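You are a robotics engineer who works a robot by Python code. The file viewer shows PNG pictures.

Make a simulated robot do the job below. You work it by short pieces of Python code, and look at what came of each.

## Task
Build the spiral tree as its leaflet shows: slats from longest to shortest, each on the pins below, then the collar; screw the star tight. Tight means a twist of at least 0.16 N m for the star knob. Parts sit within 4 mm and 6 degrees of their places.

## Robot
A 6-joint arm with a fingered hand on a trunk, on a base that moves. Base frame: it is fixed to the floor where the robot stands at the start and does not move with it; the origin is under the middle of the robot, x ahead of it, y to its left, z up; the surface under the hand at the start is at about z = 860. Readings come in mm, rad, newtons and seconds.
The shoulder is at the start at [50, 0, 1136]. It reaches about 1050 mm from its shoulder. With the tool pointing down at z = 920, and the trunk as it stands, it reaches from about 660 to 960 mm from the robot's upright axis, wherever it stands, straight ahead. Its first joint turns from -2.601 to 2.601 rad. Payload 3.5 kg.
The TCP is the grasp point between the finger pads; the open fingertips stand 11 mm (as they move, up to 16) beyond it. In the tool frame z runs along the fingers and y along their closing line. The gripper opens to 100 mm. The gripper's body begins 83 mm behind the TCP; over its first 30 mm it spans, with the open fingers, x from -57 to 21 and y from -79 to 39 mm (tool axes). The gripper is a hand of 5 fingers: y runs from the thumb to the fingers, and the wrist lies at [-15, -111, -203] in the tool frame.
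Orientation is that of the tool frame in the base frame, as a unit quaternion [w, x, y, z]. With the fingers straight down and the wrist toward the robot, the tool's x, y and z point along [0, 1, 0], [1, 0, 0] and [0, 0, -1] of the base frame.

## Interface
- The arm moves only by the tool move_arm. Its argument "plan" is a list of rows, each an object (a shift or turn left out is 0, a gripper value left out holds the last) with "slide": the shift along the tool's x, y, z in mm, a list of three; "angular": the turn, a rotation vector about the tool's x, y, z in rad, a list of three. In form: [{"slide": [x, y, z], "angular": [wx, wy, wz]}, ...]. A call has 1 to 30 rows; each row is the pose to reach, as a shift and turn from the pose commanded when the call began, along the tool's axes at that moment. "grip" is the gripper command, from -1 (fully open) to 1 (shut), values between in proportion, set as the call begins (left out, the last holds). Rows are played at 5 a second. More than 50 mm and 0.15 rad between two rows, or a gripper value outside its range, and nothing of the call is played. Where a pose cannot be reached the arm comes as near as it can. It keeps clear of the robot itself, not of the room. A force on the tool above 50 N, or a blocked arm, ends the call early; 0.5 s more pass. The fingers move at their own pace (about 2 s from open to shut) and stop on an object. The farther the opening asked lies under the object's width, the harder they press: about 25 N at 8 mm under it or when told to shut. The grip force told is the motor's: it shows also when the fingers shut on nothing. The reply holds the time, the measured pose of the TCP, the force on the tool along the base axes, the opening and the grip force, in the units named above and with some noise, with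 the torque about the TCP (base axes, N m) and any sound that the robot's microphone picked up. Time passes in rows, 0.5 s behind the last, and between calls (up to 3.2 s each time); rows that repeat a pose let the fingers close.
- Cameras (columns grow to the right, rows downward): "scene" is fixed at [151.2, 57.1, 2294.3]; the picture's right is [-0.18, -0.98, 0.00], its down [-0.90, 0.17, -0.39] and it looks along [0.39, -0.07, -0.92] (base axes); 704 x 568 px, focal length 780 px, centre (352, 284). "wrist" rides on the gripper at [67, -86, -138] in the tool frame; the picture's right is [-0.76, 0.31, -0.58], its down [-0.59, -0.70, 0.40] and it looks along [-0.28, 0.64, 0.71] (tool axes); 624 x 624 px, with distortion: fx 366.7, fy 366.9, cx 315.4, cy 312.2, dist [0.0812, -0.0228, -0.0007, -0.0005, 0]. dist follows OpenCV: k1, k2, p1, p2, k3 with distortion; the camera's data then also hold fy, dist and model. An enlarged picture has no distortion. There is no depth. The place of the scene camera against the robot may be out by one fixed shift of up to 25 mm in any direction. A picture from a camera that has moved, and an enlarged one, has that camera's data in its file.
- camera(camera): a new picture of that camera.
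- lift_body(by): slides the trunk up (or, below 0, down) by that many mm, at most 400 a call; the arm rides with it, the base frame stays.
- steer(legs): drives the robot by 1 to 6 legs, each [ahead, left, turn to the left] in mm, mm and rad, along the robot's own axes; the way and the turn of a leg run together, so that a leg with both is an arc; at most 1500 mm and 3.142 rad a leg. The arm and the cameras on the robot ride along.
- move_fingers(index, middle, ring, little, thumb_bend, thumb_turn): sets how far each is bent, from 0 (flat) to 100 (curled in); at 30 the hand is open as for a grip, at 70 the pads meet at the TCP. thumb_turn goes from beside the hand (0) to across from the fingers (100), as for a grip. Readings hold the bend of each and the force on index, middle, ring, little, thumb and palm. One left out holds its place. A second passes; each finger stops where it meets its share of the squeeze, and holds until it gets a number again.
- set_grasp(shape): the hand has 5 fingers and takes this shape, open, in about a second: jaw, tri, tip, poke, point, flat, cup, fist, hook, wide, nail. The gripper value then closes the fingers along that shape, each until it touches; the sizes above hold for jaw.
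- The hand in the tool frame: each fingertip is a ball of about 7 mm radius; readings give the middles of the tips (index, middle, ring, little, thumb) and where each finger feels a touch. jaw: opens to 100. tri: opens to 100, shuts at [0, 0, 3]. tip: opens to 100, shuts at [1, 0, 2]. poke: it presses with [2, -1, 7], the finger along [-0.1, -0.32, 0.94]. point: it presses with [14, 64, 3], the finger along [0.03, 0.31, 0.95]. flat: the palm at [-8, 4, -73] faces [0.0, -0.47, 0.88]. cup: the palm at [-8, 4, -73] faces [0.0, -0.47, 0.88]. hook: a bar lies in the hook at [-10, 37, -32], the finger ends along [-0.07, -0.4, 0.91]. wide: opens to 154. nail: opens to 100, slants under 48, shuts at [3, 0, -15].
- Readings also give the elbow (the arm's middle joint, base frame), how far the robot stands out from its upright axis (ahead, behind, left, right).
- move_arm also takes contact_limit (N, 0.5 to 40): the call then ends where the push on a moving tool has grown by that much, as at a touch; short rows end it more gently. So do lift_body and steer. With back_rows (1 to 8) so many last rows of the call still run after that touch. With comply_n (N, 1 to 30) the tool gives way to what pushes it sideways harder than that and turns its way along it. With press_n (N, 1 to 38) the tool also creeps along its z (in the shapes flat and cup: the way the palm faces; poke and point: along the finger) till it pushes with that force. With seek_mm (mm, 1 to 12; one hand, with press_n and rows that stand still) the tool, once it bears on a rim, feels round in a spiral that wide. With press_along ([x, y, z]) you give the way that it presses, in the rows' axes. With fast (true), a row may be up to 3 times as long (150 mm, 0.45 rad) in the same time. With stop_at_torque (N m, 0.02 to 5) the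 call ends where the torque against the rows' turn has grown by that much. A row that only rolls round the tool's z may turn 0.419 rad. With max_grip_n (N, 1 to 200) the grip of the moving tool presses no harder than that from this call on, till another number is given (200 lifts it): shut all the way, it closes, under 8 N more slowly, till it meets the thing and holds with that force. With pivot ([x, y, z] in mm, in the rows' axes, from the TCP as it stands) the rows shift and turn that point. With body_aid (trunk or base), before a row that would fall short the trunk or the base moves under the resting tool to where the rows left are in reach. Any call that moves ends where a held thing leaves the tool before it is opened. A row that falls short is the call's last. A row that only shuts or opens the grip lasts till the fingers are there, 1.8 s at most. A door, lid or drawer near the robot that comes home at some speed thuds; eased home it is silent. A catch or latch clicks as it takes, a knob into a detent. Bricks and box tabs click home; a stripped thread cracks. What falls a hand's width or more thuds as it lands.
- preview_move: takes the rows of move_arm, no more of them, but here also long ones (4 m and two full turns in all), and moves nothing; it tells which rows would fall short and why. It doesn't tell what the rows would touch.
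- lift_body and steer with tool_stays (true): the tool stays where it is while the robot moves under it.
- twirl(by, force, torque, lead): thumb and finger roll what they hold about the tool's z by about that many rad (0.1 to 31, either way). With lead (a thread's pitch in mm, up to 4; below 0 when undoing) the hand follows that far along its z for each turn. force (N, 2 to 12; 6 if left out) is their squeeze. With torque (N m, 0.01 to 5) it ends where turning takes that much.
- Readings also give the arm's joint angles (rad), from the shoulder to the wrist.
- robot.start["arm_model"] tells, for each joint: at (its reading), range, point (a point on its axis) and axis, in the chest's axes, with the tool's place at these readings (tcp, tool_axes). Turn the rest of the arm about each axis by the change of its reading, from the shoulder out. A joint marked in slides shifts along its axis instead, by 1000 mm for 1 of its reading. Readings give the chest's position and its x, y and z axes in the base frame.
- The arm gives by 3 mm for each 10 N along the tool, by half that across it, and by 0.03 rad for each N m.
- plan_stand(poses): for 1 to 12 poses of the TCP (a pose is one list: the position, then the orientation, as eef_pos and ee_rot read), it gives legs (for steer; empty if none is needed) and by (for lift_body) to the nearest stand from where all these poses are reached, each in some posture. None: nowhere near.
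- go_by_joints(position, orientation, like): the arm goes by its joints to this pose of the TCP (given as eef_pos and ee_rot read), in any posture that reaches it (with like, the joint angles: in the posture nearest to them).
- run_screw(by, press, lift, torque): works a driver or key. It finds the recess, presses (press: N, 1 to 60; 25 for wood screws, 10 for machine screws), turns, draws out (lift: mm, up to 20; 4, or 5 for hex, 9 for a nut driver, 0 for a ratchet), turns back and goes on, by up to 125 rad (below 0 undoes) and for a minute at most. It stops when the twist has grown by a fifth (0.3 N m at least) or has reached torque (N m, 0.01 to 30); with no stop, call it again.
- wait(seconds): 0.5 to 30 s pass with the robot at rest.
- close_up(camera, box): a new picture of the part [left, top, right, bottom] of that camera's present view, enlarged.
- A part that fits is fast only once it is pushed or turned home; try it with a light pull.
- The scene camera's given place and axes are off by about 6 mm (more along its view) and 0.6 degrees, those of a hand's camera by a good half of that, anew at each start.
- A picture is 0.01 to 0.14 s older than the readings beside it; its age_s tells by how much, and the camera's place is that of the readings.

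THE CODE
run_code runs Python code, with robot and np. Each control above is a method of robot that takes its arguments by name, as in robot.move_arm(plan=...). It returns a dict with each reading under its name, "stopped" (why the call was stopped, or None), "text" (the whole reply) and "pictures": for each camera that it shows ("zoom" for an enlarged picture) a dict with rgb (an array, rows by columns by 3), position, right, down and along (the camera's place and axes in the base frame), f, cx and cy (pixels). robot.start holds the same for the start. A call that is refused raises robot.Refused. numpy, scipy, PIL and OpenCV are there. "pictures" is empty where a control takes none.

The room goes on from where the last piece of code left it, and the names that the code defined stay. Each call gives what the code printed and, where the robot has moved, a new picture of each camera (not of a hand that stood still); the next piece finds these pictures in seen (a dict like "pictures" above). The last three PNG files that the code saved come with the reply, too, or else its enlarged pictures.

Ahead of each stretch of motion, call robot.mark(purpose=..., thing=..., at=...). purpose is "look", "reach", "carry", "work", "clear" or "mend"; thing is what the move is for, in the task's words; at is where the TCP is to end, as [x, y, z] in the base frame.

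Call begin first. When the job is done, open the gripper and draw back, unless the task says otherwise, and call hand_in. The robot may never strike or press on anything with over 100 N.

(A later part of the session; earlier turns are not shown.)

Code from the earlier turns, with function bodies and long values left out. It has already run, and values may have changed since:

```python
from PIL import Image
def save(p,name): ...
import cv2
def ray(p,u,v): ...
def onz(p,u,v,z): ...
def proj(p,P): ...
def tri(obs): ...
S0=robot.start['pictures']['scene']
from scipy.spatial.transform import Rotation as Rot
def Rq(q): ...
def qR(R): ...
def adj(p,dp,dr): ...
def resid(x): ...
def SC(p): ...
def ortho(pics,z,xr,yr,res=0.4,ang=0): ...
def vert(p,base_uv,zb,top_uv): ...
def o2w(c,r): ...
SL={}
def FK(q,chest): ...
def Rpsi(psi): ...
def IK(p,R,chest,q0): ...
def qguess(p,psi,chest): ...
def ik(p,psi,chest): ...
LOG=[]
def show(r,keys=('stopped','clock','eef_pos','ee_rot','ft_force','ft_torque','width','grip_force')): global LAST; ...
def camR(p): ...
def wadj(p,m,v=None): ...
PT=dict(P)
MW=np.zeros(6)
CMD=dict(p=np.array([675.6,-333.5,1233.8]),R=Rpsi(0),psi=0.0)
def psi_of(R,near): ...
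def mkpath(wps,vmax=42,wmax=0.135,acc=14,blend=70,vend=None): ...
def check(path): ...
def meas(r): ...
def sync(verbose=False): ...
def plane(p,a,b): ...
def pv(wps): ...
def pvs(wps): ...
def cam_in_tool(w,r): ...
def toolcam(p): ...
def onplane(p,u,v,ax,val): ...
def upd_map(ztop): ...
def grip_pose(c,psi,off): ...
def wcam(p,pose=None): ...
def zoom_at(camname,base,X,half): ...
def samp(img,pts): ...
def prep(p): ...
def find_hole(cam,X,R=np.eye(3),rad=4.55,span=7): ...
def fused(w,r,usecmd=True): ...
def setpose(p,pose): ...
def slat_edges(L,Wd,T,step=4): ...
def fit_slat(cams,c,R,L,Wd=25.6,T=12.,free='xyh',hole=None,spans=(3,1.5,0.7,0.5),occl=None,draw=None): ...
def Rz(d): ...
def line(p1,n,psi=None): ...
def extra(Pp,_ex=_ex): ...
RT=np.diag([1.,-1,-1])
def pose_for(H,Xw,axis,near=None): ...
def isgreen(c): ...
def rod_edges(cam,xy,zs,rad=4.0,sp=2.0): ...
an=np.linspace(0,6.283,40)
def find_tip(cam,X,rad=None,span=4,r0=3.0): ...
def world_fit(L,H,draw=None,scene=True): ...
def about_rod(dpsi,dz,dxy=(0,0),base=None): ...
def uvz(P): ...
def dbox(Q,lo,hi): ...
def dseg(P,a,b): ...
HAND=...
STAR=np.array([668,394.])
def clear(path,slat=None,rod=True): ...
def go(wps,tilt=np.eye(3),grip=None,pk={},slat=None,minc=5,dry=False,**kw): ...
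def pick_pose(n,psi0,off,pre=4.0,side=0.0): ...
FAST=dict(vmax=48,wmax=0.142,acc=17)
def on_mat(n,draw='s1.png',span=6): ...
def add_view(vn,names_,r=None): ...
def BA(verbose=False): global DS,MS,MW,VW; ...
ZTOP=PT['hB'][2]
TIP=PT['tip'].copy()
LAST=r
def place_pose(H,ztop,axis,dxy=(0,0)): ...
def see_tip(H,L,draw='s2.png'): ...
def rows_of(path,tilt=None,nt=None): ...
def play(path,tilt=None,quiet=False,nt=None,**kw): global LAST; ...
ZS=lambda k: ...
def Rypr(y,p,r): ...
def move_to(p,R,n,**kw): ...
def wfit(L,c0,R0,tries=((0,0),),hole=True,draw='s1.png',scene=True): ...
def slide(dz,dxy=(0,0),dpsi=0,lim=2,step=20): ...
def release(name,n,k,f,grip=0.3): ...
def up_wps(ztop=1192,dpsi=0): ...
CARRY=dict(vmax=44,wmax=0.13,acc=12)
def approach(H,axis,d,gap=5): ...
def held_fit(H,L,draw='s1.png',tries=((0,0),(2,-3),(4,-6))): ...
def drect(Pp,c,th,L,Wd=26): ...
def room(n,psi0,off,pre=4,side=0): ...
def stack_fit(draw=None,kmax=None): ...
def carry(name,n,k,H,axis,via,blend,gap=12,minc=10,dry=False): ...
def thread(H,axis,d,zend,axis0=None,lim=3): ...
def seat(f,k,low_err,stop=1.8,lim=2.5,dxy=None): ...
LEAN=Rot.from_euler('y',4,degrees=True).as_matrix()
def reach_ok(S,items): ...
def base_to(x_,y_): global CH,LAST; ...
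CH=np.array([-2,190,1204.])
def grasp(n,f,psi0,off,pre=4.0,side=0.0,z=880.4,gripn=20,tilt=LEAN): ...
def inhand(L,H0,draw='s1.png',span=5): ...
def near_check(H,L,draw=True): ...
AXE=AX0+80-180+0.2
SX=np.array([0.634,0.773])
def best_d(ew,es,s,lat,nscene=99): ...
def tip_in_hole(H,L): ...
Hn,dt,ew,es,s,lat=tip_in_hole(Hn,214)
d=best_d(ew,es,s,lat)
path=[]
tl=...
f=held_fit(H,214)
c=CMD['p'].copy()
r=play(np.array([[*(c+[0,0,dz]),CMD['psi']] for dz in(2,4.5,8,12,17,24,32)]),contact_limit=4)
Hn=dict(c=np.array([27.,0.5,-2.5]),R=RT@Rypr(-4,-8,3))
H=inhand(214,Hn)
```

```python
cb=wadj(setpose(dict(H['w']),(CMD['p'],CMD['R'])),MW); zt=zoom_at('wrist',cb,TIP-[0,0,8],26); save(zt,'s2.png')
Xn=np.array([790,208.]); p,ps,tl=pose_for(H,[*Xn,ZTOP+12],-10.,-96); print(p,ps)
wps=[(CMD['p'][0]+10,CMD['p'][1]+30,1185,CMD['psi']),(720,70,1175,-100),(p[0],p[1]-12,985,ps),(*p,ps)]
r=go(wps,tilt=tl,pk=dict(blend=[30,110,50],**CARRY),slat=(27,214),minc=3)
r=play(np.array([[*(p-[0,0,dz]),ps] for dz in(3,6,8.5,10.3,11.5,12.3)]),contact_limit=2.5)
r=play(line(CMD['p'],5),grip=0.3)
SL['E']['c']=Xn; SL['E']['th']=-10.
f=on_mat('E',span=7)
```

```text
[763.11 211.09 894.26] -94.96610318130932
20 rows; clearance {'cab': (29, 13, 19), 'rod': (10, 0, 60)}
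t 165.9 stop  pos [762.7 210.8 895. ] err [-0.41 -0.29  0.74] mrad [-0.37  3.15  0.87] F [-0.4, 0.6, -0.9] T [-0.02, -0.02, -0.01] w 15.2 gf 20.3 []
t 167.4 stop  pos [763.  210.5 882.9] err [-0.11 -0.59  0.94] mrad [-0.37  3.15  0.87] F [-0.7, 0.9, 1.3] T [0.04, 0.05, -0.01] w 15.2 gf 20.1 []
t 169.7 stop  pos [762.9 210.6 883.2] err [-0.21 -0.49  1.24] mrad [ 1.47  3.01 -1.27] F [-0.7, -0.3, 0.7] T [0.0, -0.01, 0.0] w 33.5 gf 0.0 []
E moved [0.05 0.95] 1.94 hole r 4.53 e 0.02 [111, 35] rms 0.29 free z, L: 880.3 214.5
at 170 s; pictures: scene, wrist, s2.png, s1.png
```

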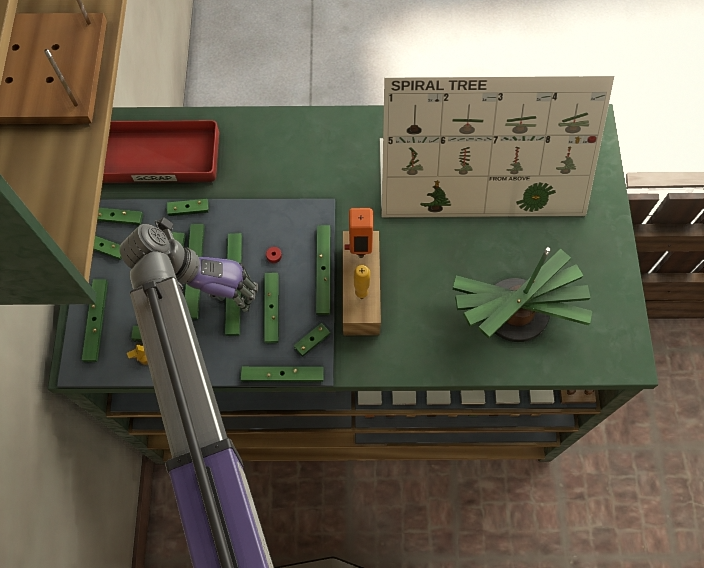

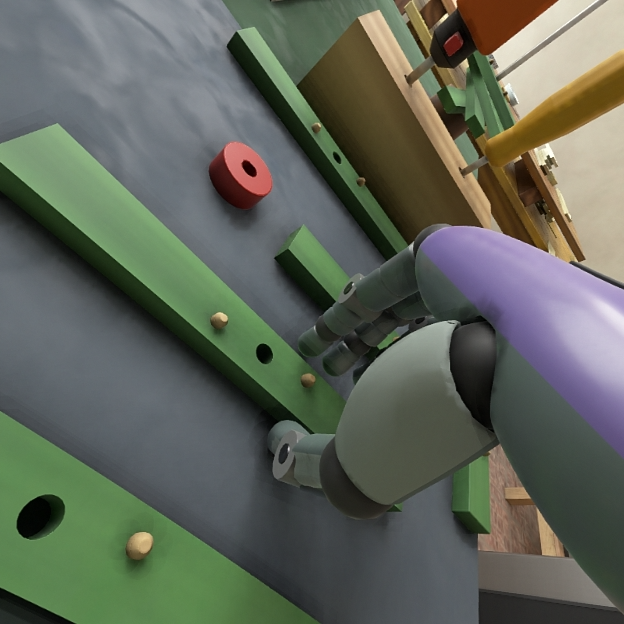

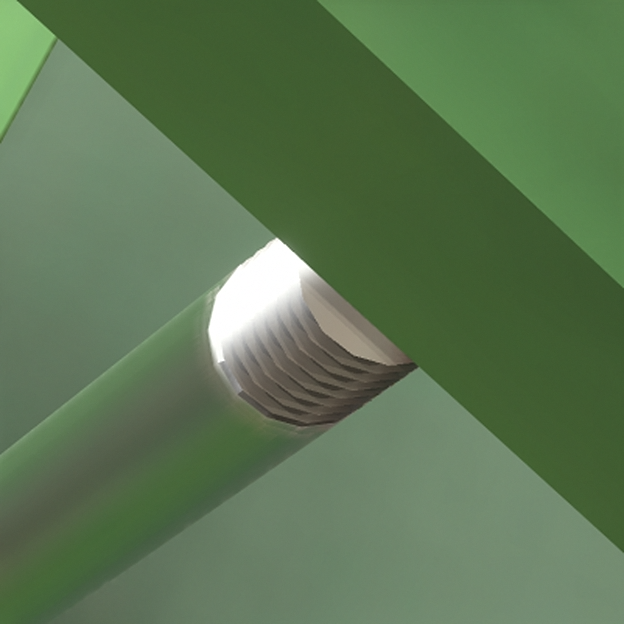

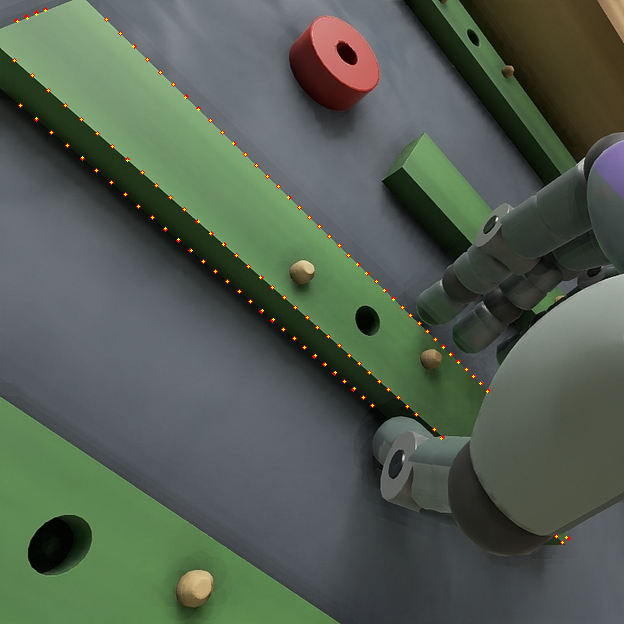

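```python
def play(path,tilt=None,quiet=False,nt=None,**kw):
    rows,R=rows_of(path,tilt,nt); assert len(rows)<=30,len(rows); p0=np.r_[CMD['p'],CMD['psi']]
    r=robot.move_arm(plan=rows,**kw); global LAST; LAST=r; LOG.append(r)
    p,Rm=meas(r); short='out of reach' in r['text']
    if r['stopped'] or short or kw.get('press_n') or kw.get('comply_n'):
        CMD['psi']=psi_of(Rm,np.mean([path[-1][3],CMD['psi']])); sync()
        if r['stopped'] and "on the row's line" in r['stopped'] and not(kw.get('press_n') or kw.get('comply_n')):
            pts=np.vstack([p0,path]); dn=np.concatenate([np.linspace(a,b,60) for a,b in zip(pts[:-1],pts[1:])])
            j=np.argmin(np.linalg.norm(dn[:,:3]-CMD['p'],axis=1)+0.3*np.abs(dn[:,3]-CMD['psi']))
            if np.linalg.norm(dn[j,:3]-CMD['p'])<1.2: CMD['p']=dn[j,:3].copy()
    else:
        CMD['p']=np.array(path[-1][:3],float); CMD['R']=R; CMD['psi']=float(path[-1][3])
    r['cmd']=(CMD['p'].copy(),CMD['R'].copy())
    extra_=[l for l in r['text'].split('\n') if any(s in l for s in('sound','heard','thud','click','out of reach','left the'))]
    if not quiet: print('t',r['clock'],'stop',(r['stopped'] or '')[:30],'pos',p,'err',p-CMD['p'],'mrad',(Rot.from_matrix(Rm@CMD['R'].T).as_rotvec()*1000).round(0),'F',r['ft_force'],'T',r['ft_torque'],'w',r['width'],'gf',r['grip_force'],extra_)
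    return r
SL['E']['c']=f['c'][:2].copy(); SL['E']['th']=f['th']; g,ps,ax=pick_pose('E',-100,30,4)
r=play(np.array([[*(CMD['p'][:2]*.5+g*.5),885,CMD['psi']],[*g,885.5,ps],[*g,885,ps],[*g,883,ps],[*g,881.7,ps],[*g,880.8,ps]]),tilt=LEAN,nt=3,contact_limit=2.5)
r=play(line(CMD['p'],8),grip=1,max_grip_n=25); print(r['finger forces'],r['fingertips'])
H=inhand(214,dict(c=LEAN.T@[30,0.8,0.2],R=LEAN.T@RT@Rz(-5.5)),draw=None)
def relaxed(H):
    y,p_,r_=H['eul']; dy=0.7*(-4.8-y) if y<-4.8 else 0
    return dict(c=np.array([H['c'][0],H['c'][1]-0.5*dy-0.4,H['c'][2]+0.5]),R=RT@Rypr(y+dy,p_+0.6,r_),eul=np.array([y+dy,p_+.6,r_]))
H=relaxed(H); c=CMD['p'].copy()
via=[(c[0],c[1]-2,950,CMD['psi']),(735,130,1090,-98),(700,30,1192,-103)]
r=carry('fifth slat','E',4,H,AXE,via,[30,80,90],minc=12)
H,ew,es,s,lat,fs=near_check(H,214); d=best_d(ew,es,s,lat,fs['n'][0])
```

```text
t 171.3 stop  pos [758.6 211.5 882. ] err [-1.75 -1.66  1.2 ] mrad [-1.  4. -1.] F [-0.7, 0.1, 0.9] T [-0.02, 0.0, -0.01] w 35.3 gf 0.0 []
t 173.9 stop  pos [759.  211.9 881.7] err [-1.35 -1.26  0.9 ] mrad [-1.  4. -1.] F [0.5, 0.0, 0.6] T [-0.04, -0.03, -0.09] w 15.4 gf 25.0 []
[16.9, 5.1, 3.0, 0.0, 24.9, 0.0] [[6.2, 15.9, 4.5], [-11.7, 14.9, 3.1], [-27.0, 14.6, 0.0], [-42.2, 12.5, -11.1], [2.4, -18.6, 2.2]]
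in hand [30.03  0.97  2.1 ] ypr [-5.68  3.66  0.32] n [124, 33] rms 0.13 hole r 4.55 e 0.02 sd [0.05 0.07 0.13 0.11 0.16 0.29]
21 {'cab': (32, 5, 19), 'rod': (45, 17, 60)}
t 179.1 stop  pos [ 614.9 -312.5 1165. ] err [-0.9  -0.39 -0.  ] mrad [-2.  5.  6.] F [0.7, 0.7, 0.5] T [-0.02, -0.03, -0.01] w 14.1 gf 25.4 []
[15.9, 5.1, 4.3, 0.1, 25.2, 0.0] [[7.0, 15.4, 3.9], [-9.9, 15.6, 3.8], [-27.0, 14.6, 0.0], [-42.2, 12.5, -11.1], [0.2, -19.9, 3.5]]
in hand [30.12 -0.53  2.83] ypr [-3.74  4.73  0.55] n [116, 34] rms 0.12 hole r 4.56 e 0.02 sd [0.06 0.07 0.13 0.11 0.16 0.3 ]
hole-rod: commanded frame [0.6  0.82] side by wrist 0.13 (rod -0.34) | scene [-0.2   0.05] side -0.17 [86] heading -34.84 [-34.98   0.77   0.43] s [ 0.66 -0.75]
d [0.52 0.82] true offset [ 0.08 -0.  ]
at 179 s; pictures: scene, wrist, s1.png, s2.png
```

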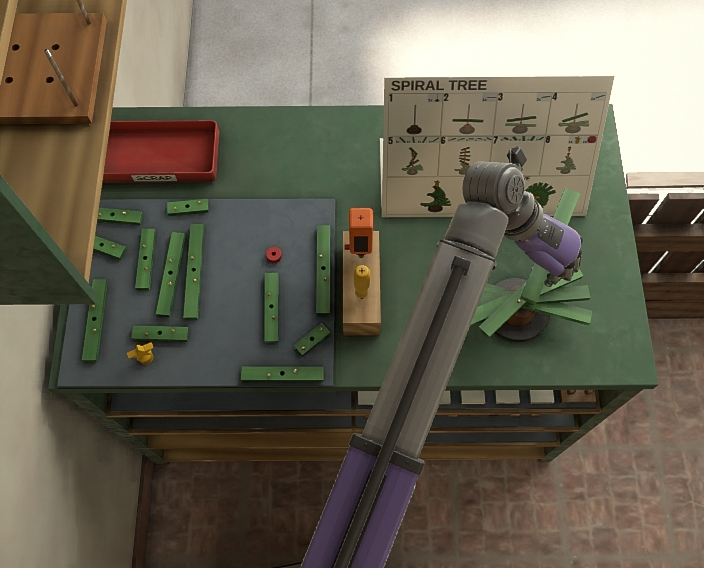

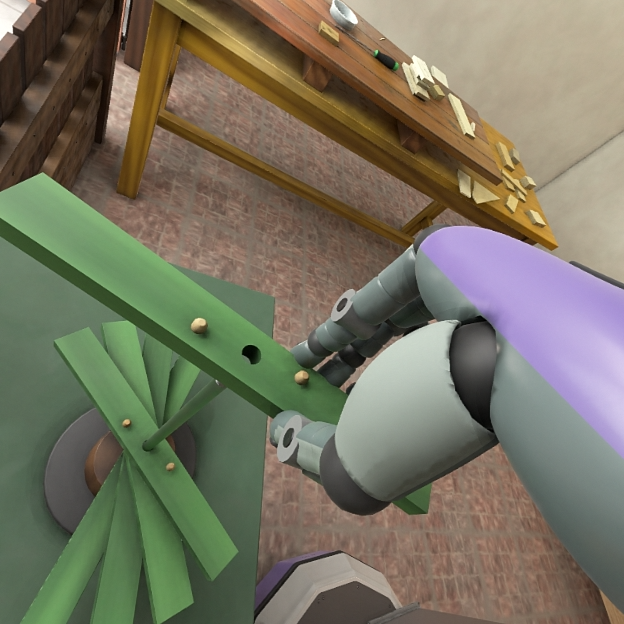

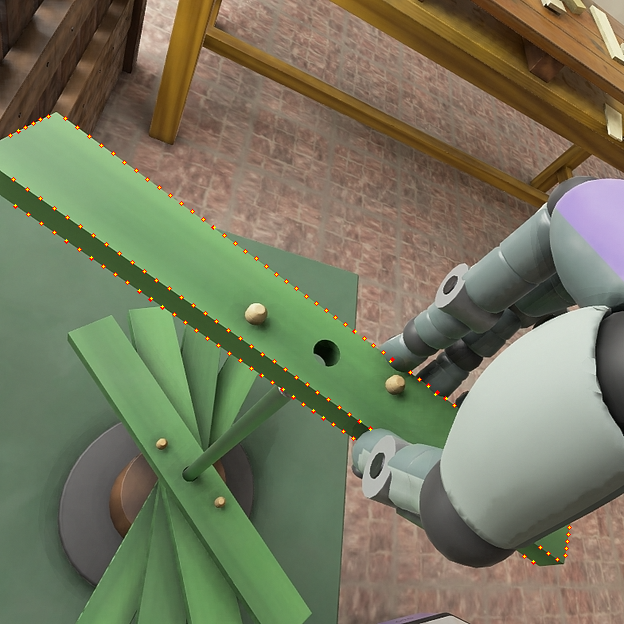

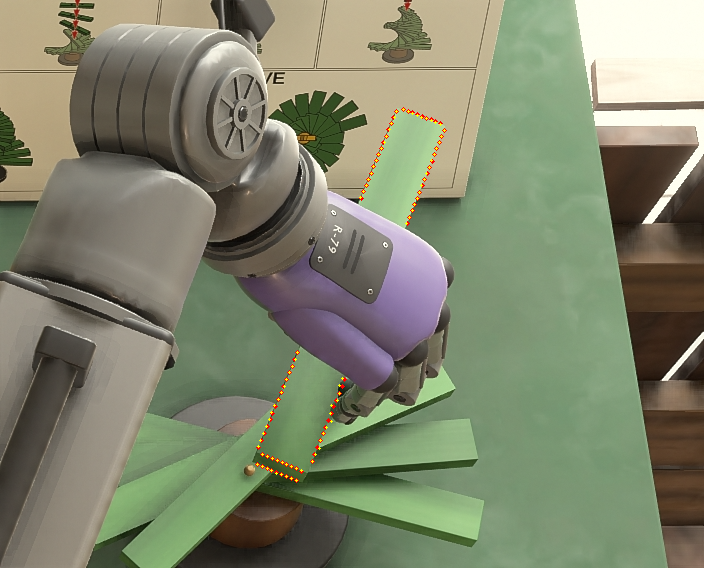

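```python
def world_axis(H): return Rot.from_matrix(CMD['R']@H['R']).as_euler('ZYX',degrees=True)[0]
def to_step(H,d,axis=None,ztop=3.0):
    axis=world_axis(H) if axis is None else axis; znow=(CMD['p']+CMD['R']@H['c'])[2]-TIP[2]; path=[]
    for z in [z for z in(21.5,18.5,15.5,13,11,8,5.2,3.6) if ztop<z<znow-1]+[ztop]:
        p,ps,tl=place_pose(H,TIP[2]+z,axis,d); ps+=360*np.round((CMD['psi']-ps)/360); path.append(np.r_[p,ps])
    path=np.array(path); a=np.r_[CMD['p'],CMD['psi']]; path[0,[0,1,3]]=0.6*path[0,[0,1,3]]+0.4*a[[0,1,3]]
    return play(path,tilt=tl,nt=2,contact_limit=2.0)
r=to_step(H,d)
H,dt,ew,es,s,lat=tip_in_hole(H,214); d=best_d(ew,es,s,lat)
```

```text
t 181.2 stop  pos [ 615.9 -312.5 1145.2] err [ 0.19 -0.4   1.2 ] mrad [3. 3. 2.] F [-0.1, -0.7, 0.2] T [0.0, 0.0, 0.0] w 14.8 gf 25.1 []
in hand [30.31  0.27  3.24] ypr [-5.18  5.73  0.53] n [123, 33] rms 0.12 hole r 4.55 e 0.02 sd [0.06 0.07 0.13 0.1  0.15 0.3 ]
tip seen [-0.28  0.12] side -0.28 rod -0.04 top-tip [ 0.57 -0.09  2.62] bottom-tip [ 0.4   0.13 -9.38] ypr [-36.42   1.29   0.39] scene top-rod [ 0.21 -0.15] [88] s [ 0.67 -0.74]
d [0.13 0.18] true offset [ 0.16 -0.16]
at 181 s; pictures: scene, wrist, s1.png
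```

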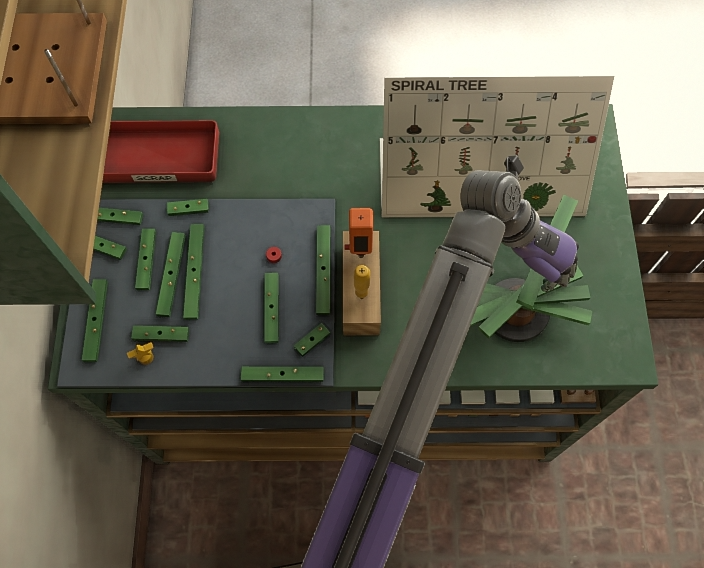

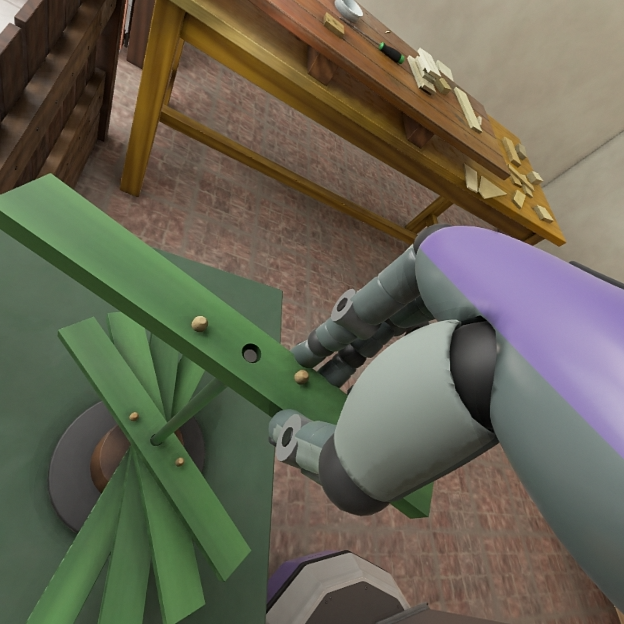

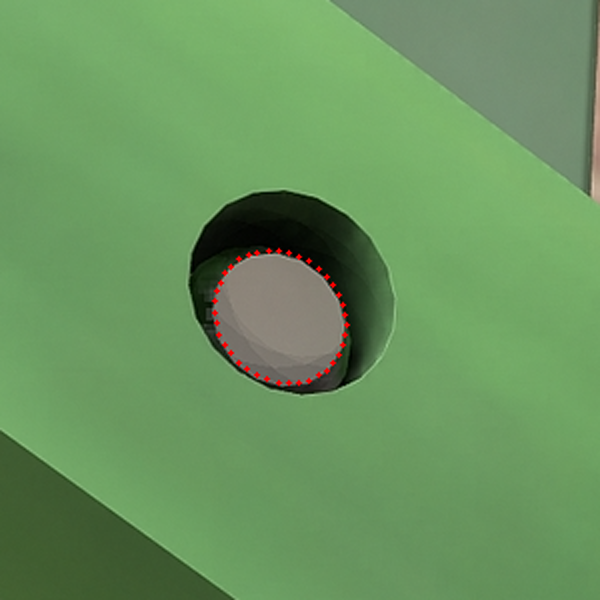

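```python
def past_step(H,shift=(0,0),lim=1.4,total=None):
    znow=(CMD['p']+CMD['R']@H['c'])[2]-TIP[2]; total=total or znow+1.6; ds=np.r_[0.3,np.linspace(0,total,7)[1:]]
    return play(np.array([[*(CMD['p']+[shift[0],shift[1],-d_]),CMD['psi']] for d_ in ds]),contact_limit=lim)
r=past_step(H,(-0.1,0.1))
H,dt,ew,es,s,lat=tip_in_hole(H,214)
```

```text
t 183.0 stop stopped in row 7: the force on pos [ 615.7 -312.  1143.1] err [0.09 0.   0.91] mrad [3. 3. 4.] F [0.7, 0.2, -0.4] T [0.01, 0.05, -0.05] w 16.0 gf 24.5 []
in hand [30.13  1.11  2.02] ypr [-5.75  3.73  0.69] n [122, 34] rms 0.13 hole r 4.59 e 0.05 sd [0.06 0.07 0.13 0.11 0.16 0.29]
tip seen [-0.76 -0.12] side -0.42 rod -0.23 top-tip [ 0.29 -0.32  2.02] bottom-tip [ 0.48 -0.31 -9.98] ypr [-36.97  -0.71   0.58] scene top-rod [-0.53 -0.49] [89] s [ 0.67 -0.74]
at 183 s; pictures: scene, wrist, s1.png
```

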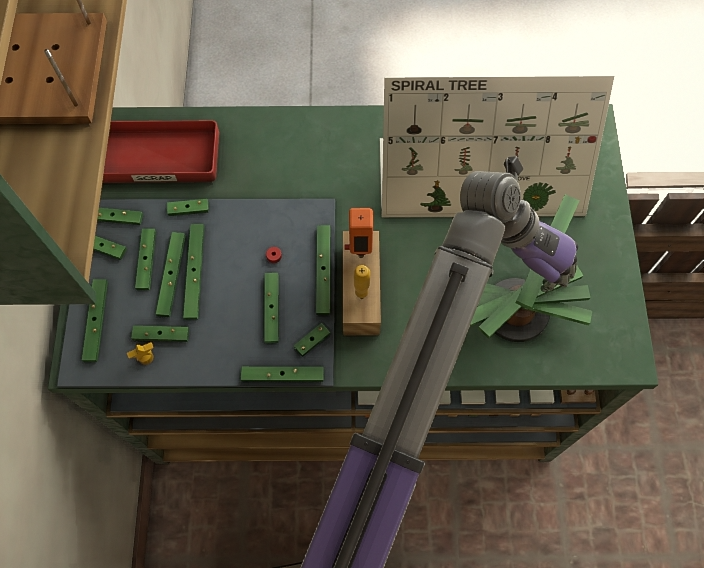

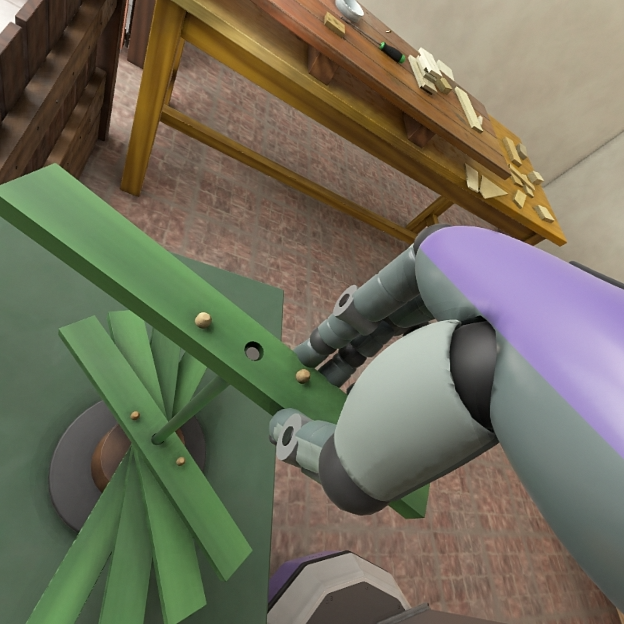

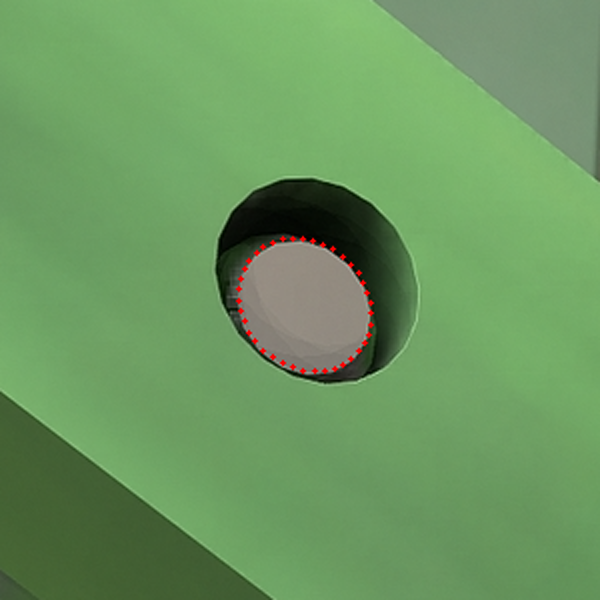

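```python
def nudge(v,dz,n=5,lim=3):
    return play(np.array([[*(CMD['p']+np.r_[v,-dz]*(i+1)/n),CMD['psi']] for i in range(n)]),contact_limit=lim)
r=nudge(1.3*SX-0.45*s,0.6); print(r['finger forces'],r['fingertips'])
H,dt,ew,es,s,lat=tip_in_hole(H,214)
```

```text
t 184.2 stop  pos [ 616.  -312.2 1143.7] err [-0.14 -1.53  2.11] mrad [3. 3. 2.] F [-0.2, -0.1, -1.0] T [0.02, 0.02, -0.02] w 16.1 gf 24.8 []
[13.6, 5.4, 3.5, 0.1, 22.5, 0.0] [[6.4, 16.0, 3.8], [-10.5, 16.8, 4.6], [-26.8, 13.5, -0.6], [-42.2, 12.5, -11.1], [0.9, -19.0, 2.9]]
in hand [30.01  1.65  2.1 ] ypr [-6.09  4.04  1.05] n [122, 33] rms 0.12 hole r 4.55 e 0.02 sd [0.06 0.07 0.13 0.11 0.16 0.29]
tip seen [-0.04  0.84] side -0.64 rod -0.41 top-tip [-0.29 -0.34  1.33] bottom-tip [ -0.1   -0.23 -10.67] ypr [-37.31  -0.4    0.97] scene top-rod [-0.6  -0.45] [88] s [ 0.68 -0.73]
at 184 s; pictures: scene, wrist, s1.png
```

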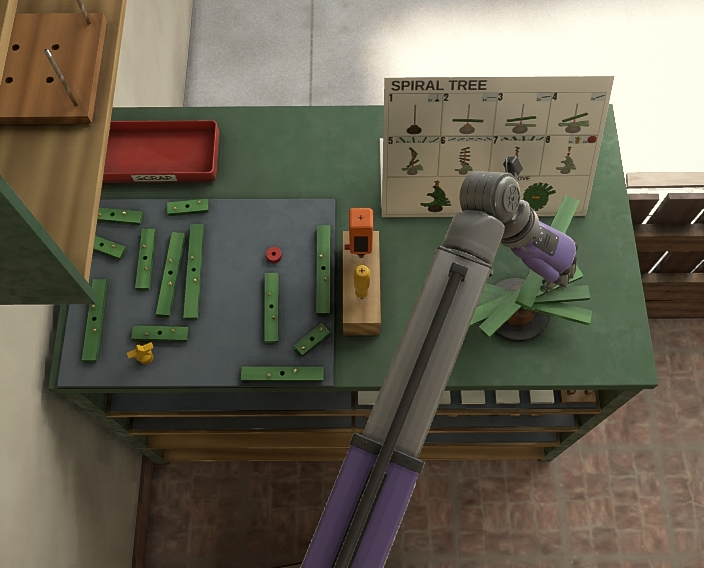

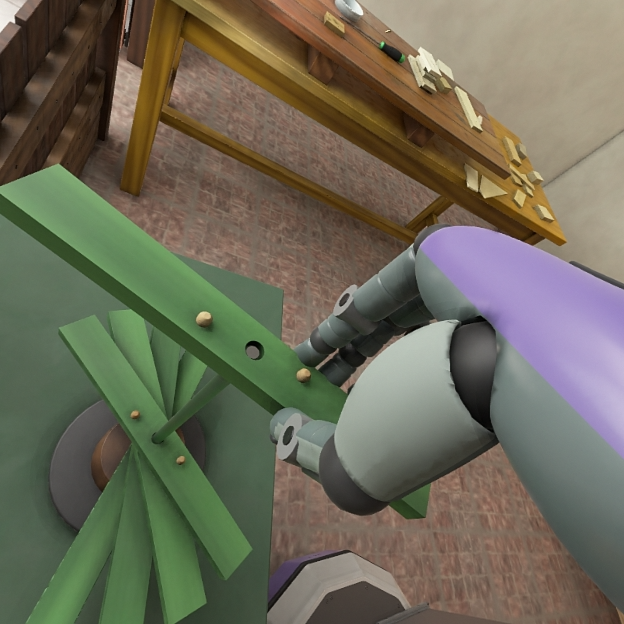

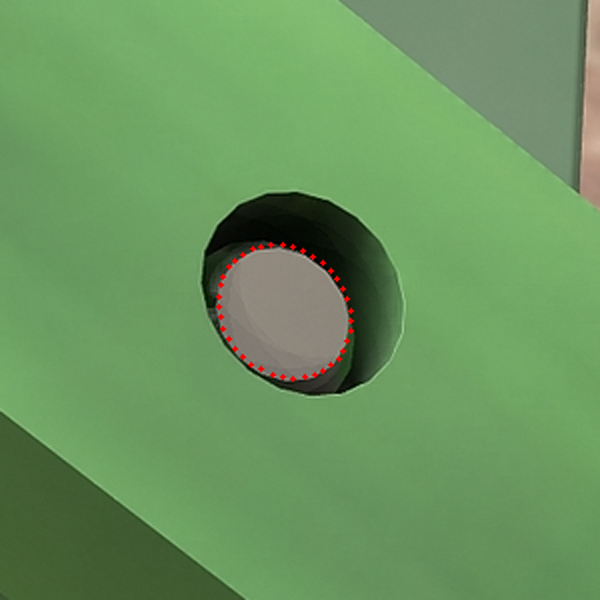

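```python
r=nudge(1.5*SX,0.0); print(r['finger forces'],r['fingertips'])
H,dt,ew,es,s,lat=tip_in_hole(H,214)
```

```text
t 185.4 stop  pos [ 616.9 -310.4 1142.2] err [-0.19 -0.89  0.61] mrad [3. 5. 2.] F [-1.0, -0.8, -0.9] T [-0.01, 0.02, -0.03] w 16.0 gf 25.0 []
[13.9, 5.6, 3.5, 0.0, 22.0, 0.0] [[5.9, 17.3, 2.9], [-10.5, 16.8, 4.6], [-27.1, 13.9, -0.3], [-42.2, 12.5, -11.1], [0.9, -19.0, 2.9]]
in hand [29.77  1.63  2.59] ypr [-5.41  4.74  1.24] n [121, 33] rms 0.10 hole r 4.55 e 0.00 sd [0.06 0.08 0.13 0.11 0.16 0.29]
tip seen [0.12 0.92] side -0.59 rod -0.47 top-tip [0.33 0.86 0.83] bottom-tip [  0.42   1.08 -11.17] ypr [-36.64   0.3    1.11] scene top-rod [0.15 0.74] [88] s [ 0.68 -0.73]
at 185 s; pictures: scene, wrist, s1.png
```

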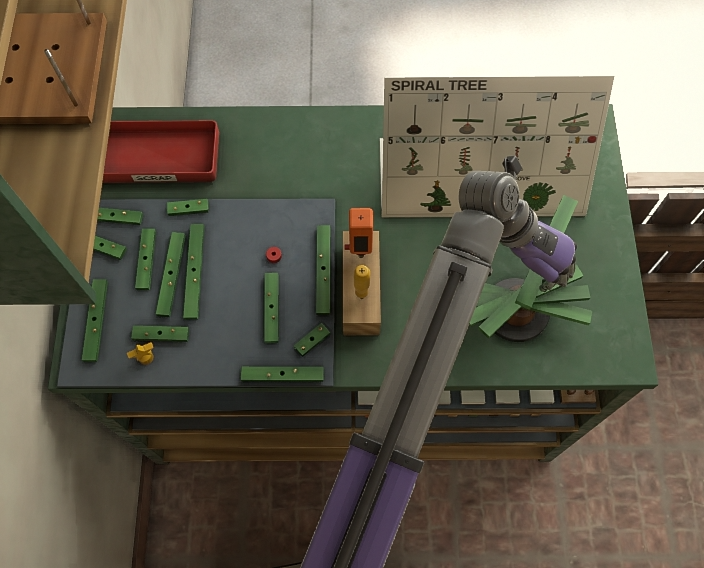

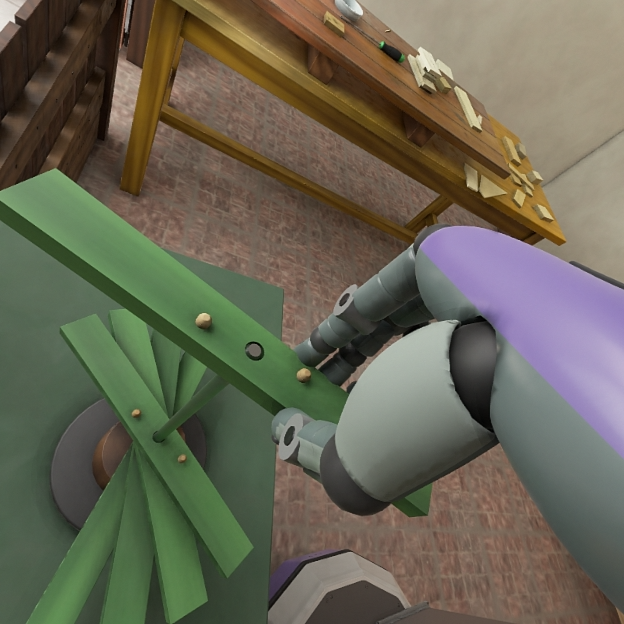

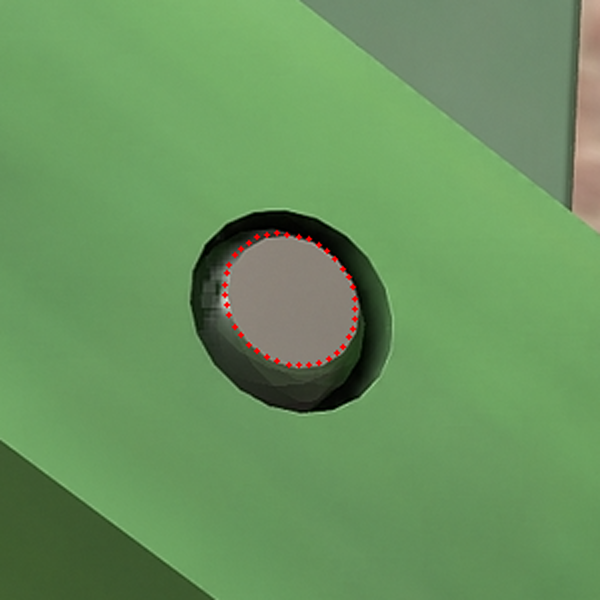

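```python
r=play(np.array([[*(CMD['p']+np.r_[-0.5*SX*min(1,(i+1)/3),-dz]),CMD['psi']] for i,dz in enumerate((0.6,1.3,2.2,3.3,4.6))]),contact_limit=2.2)
H,dt,ew,es,s,lat=tip_in_hole(H,214)
```

```text
t 186.8 stop  pos [ 616.9 -310.1 1137.6] err [ 0.13 -0.21  0.61] mrad [3. 3. 2.] F [0.2, -1.0, 0.6] T [-0.01, 0.01, 0.0] w 16.0 gf 24.8 []
in hand [29.66  1.67  1.95] ypr [-5.43  3.67  1.48] n [120, 33] rms 0.12 hole r 4.60 e 0.05 sd [0.06 0.07 0.13 0.11 0.16 0.29]
tip seen [0.12 0.52] side -0.30 rod -0.05 top-tip [-0.14  0.92 -3.14] bottom-tip [  0.16   1.05 -15.14] ypr [-36.65  -0.77   1.34] scene top-rod [-0.34  1.02] [90] s [ 0.68 -0.73]
at 187 s; pictures: scene, wrist, s1.png
```

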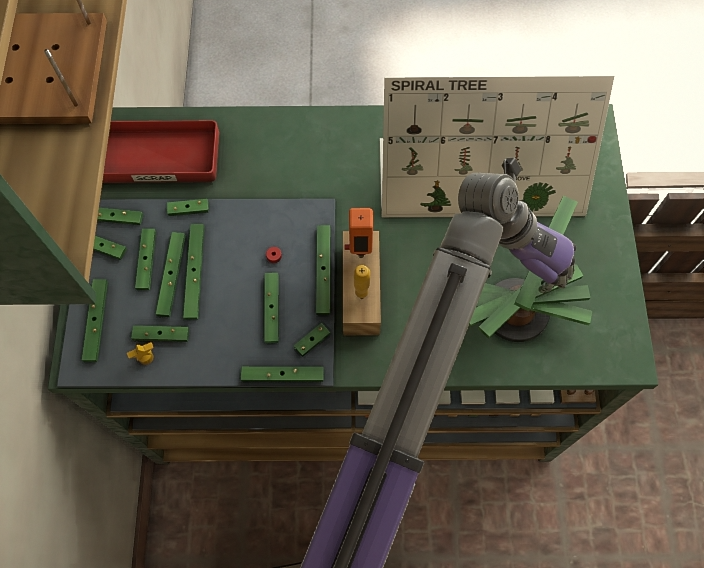

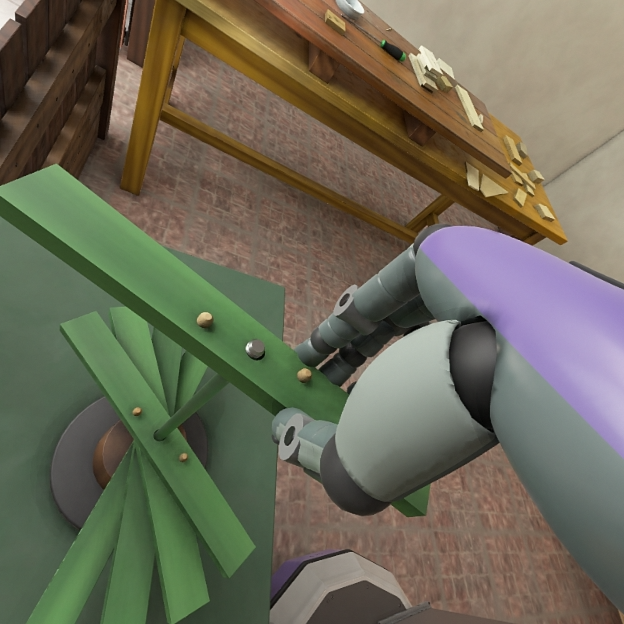

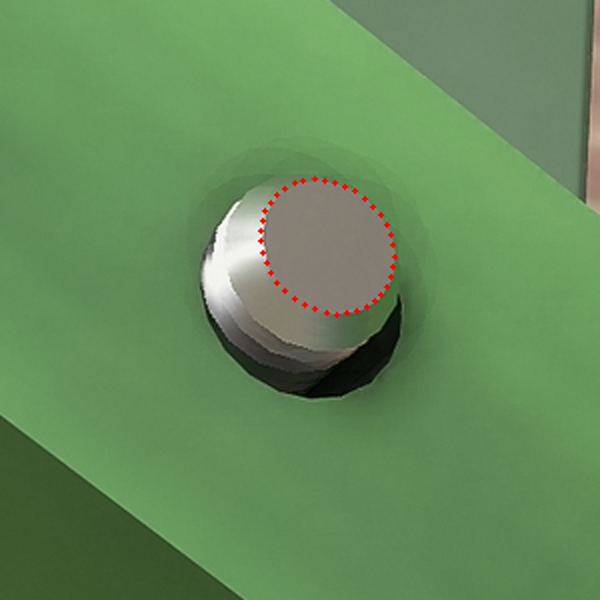

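```python
def slide_to(H,k,axis,dxy,lim=3.2,above=10):
    znow=(CMD['p']+CMD['R']@H['c'])[2]; dz=znow-ZS(k)-above; dpsi=(axis-world_axis(H)+90)%180-90
    if dz<1: return None
    n=max(1,int(np.ceil(dz/22))); ds=np.r_[[v for v in(1.5,4) if v<dz/n-1],np.linspace(0,dz,n+1)[1:]]
    path=np.array([about_rod(dpsi*min(1,(i+1)/len(ds)*1.3),-d_,np.array(dxy)*min(1,(i+1)/2)) for i,d_ in enumerate(ds)])
    t=robot.preview_move(plan=rows_of(path)[0])['text'].split('\n')[0]
    if not t.startswith('every'): raise RuntimeError(t)
    return play(path,contact_limit=lim)
r=slide_to(H,4,AXE,(0.3,-1.1))
f=held_fit(H,214)
assert not r['stopped'] and abs(f['eul'][1])<3
r=seat(f,4,0.4)
f=held_fit(H,214,draw=None,tries=((0,0),(2,-2)))
assert f['c'][2]-ZS(4)<3.5
f2=release('fifth slat','E',4,f); save(f2['zf'],'s1.png')
```

```text
t 193.7 stop  pos [ 616.5 -312.6  981.9] err [-0.46 -1.46  0.75] mrad [ 3.  3. -2.] F [0.8, 0.8, -0.1] T [0.01, 0.01, 0.0] w 15.6 gf 25.2 []
wrist [  0.49   0.66 981.47] [-35.83  -0.72   1.42] [117, 39] 0.05
scene: [ -0.33  -0.17 981.47] -35.97 [90]
rod side -0.57 [ 0.68 -0.74]
heading error 0.6, lower 0.4
t 195.2 stop  pos [ 616.3 -309.6  974.2] err [-1.1   1.16  1.22] mrad [7. 4. 0.] F [0.0, -0.1, -0.9] T [-0.01, -0.03, 0.0] w 15.8 gf 25.5 []
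wrist [  0.99   0.34 973.08] [-37.05  -0.25   1.3 ] [119, 39] 0.02
scene: [  0.24   0.7  973.08] -37.09 [90]
rod side 0.22 [ 0.67 -0.74]
t 197.2 stop  pos [ 617.2 -310.6  974.1] err [-0.2   0.16 -0.68] mrad [7. 4. 0.] F [-1.1, -0.1, -0.3] T [-0.01, 0.02, 0.01] w 34.8 gf 0.0 []
wrist [  0.24   0.81 972.55] [-36.85  -0.26  -0.02] [124, 43] 0.05
scene: [ -0.1    0.78 972.55] -36.85 [90]
[[6.0, 24.6, 4.0], [-10.9, 26.0, 4.4], [-26.3, 25.1, -0.7], [-41.7, 25.6, -10.9], [-0.2, -25.9, 3.9]] seat error z 1.0 heading -0.4
at 197 s; pictures: scene, wrist, s1.png
```

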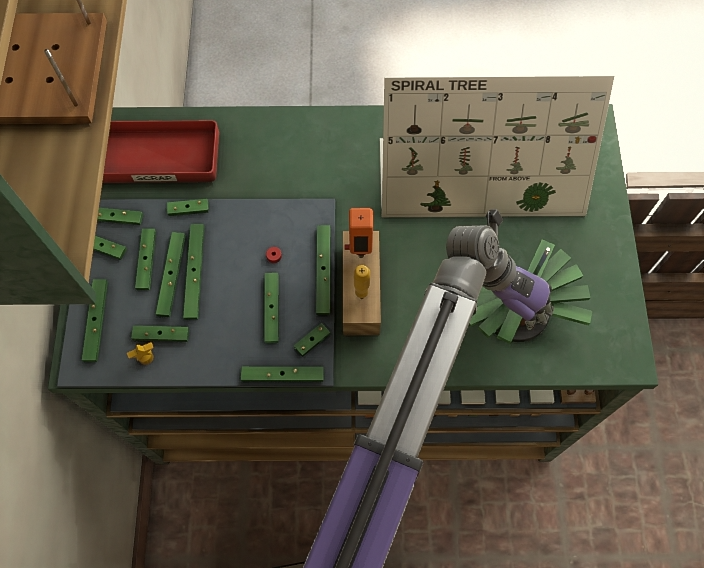

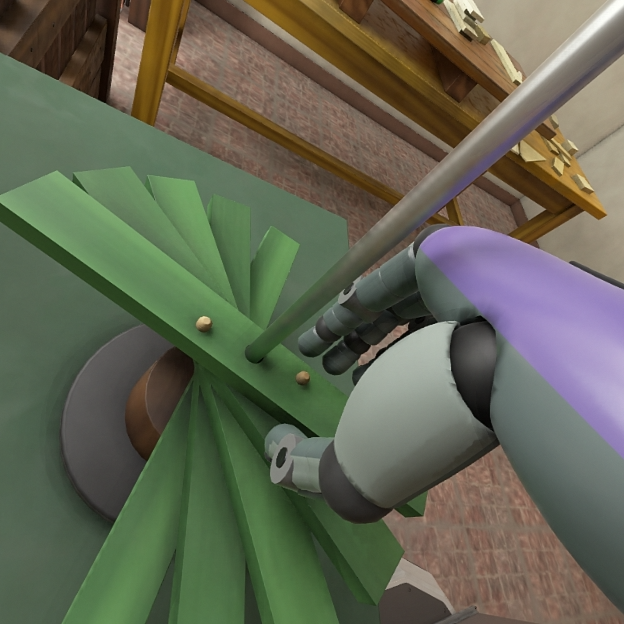

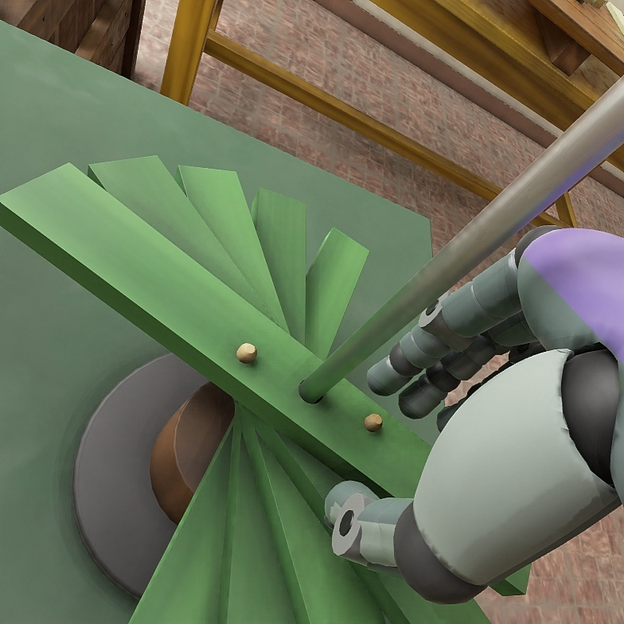

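```python
import types
src_clear=None
def clear(path,slat=None,rod=True,tilt=LEAN):
    best={}
    for i,w in enumerate(path):
        R0=Rpsi(w[3]); R=R0@tilt; S=[np.c_[w[:3]+HAND[:,:3]@R.T,HAND[:,3]]]; wr=w[:3]+R@[-15,-111,-203]; sh=CH+[49.5,0,0]
        d=(sh-wr)/np.linalg.norm(sh-wr); t=np.arange(70,np.linalg.norm(sh-wr),25); S.append(np.c_[wr+t[:,None]*d,np.full(len(t),62)])
        n0=sum(len(s) for s in S)
        if slat: 
            xs=np.linspace(slat[0]-slat[1]/2+5,slat[0]+slat[1]/2-5,20); S.append(np.c_[w[:3]+np.c_[xs,0*xs,0*xs+6]@R0.T,np.full(20,14)])
        S=np.concatenate(S); Pp,rr=S[:,:3],S[:,3]; Q=uvz(Pp)
        D=dict(cab=dbox(Q,(466,515,1305),(800,1800,2000)),wall=715-Q[:,0],orange=dbox(Q,(56,750,930),(116,802,1088)),yellow=dseg(Pp,(692.5,-29.6,930),(692.5,-29.6,1040))-17,
               block=dbox(Q,(55,634,860),(124,828,932)),leaf=np.min([dseg(Pp,PT['LBL']+(PT['LTL']-PT['LBL'])*t,PT['LBR']+(PT['LTR']-PT['LBR'])*t) for t in np.linspace(0,1,16)],0))
        if STAR is not None: D['star']=dseg(Pp,(*STAR,870),(*STAR,918))-28
        if rod:
            D['rod']=dseg(Pp,(*TIP[:2],900),TIP)-4
            if slat and np.linalg.norm((w[:3]+R0[:,0]*slat[0])[:2]-TIP[:2])<8: D['rod'][n0:]=999
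        for k,v in D.items():
            j=int(np.argmin(v-rr)); m=(v-rr)[j]
            if k not in best or m<best[k][0]: best[k]=(round(float(m)),i,j)
    return {k:v for k,v in best.items() if v[0]<60}
g,ps,ax=pick_pose('F',-100,32,4,3); print(g,ps,room('F',-100,32,4,3))
robot.mark(purpose='reach',thing='sixth slat',at=[float(g[0]),float(g[1]),881])
wps=up_wps(1185,5)+[(715,45,1150,-102),(g[0]-20,g[1]-75,975,ps),(*g,918,ps)]
r=go(wps,tilt=LEAN,pk=dict(blend=[15,50,100,50],**FAST),minc=5); print(r['fingertips'])
f=on_mat('F'); fH=on_mat('H',None); stack_fit()
zs=SC(zoom_at('scene',SC(S0),CMD['p']+[0,0,50],58)); save(zs,'s2.png')
```

```text
[798.42 284.6 ] -95.28467650453723 (array([798.4, 284.6]), np.float64(-95.3), {'H': (-0.0, 4)}, {})
22 rows; clearance {'cab': (40, 16, 19), 'rod': (9, 0, 14)}
t 202.7 stop  pos [798.6 285.  917.2] err [ 0.18  0.4  -0.8 ] mrad [-1.  6.  0.] F [-0.1, -0.4, 0.0] T [0.01, 0.02, 0.03] w 34.8 gf 0.1 []
[[6.0, 24.6, 4.0], [-10.9, 26.0, 4.4], [-26.3, 25.1, -0.7], [-41.7, 25.6, -10.9], [-0.2, -25.9, 3.9]]
F moved [0.13 0.08] -0.24 hole r 4.59 e 0.02 [121, 43] rms 0.27 free z, L: 881.87 203.0
H moved [-0.24  0.85] -0.24 hole r 4.85 e 0.07 [98, 28] rms 0.13 free z, L: 881.15 178.2
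heading errors [0.4, 1.3, 1.0, 0.2, -0.6] top slat off [0.19 0.51] rod tip [-0.    0.11]
at 203 s; pictures: scene, wrist, s1.png, s2.png
```

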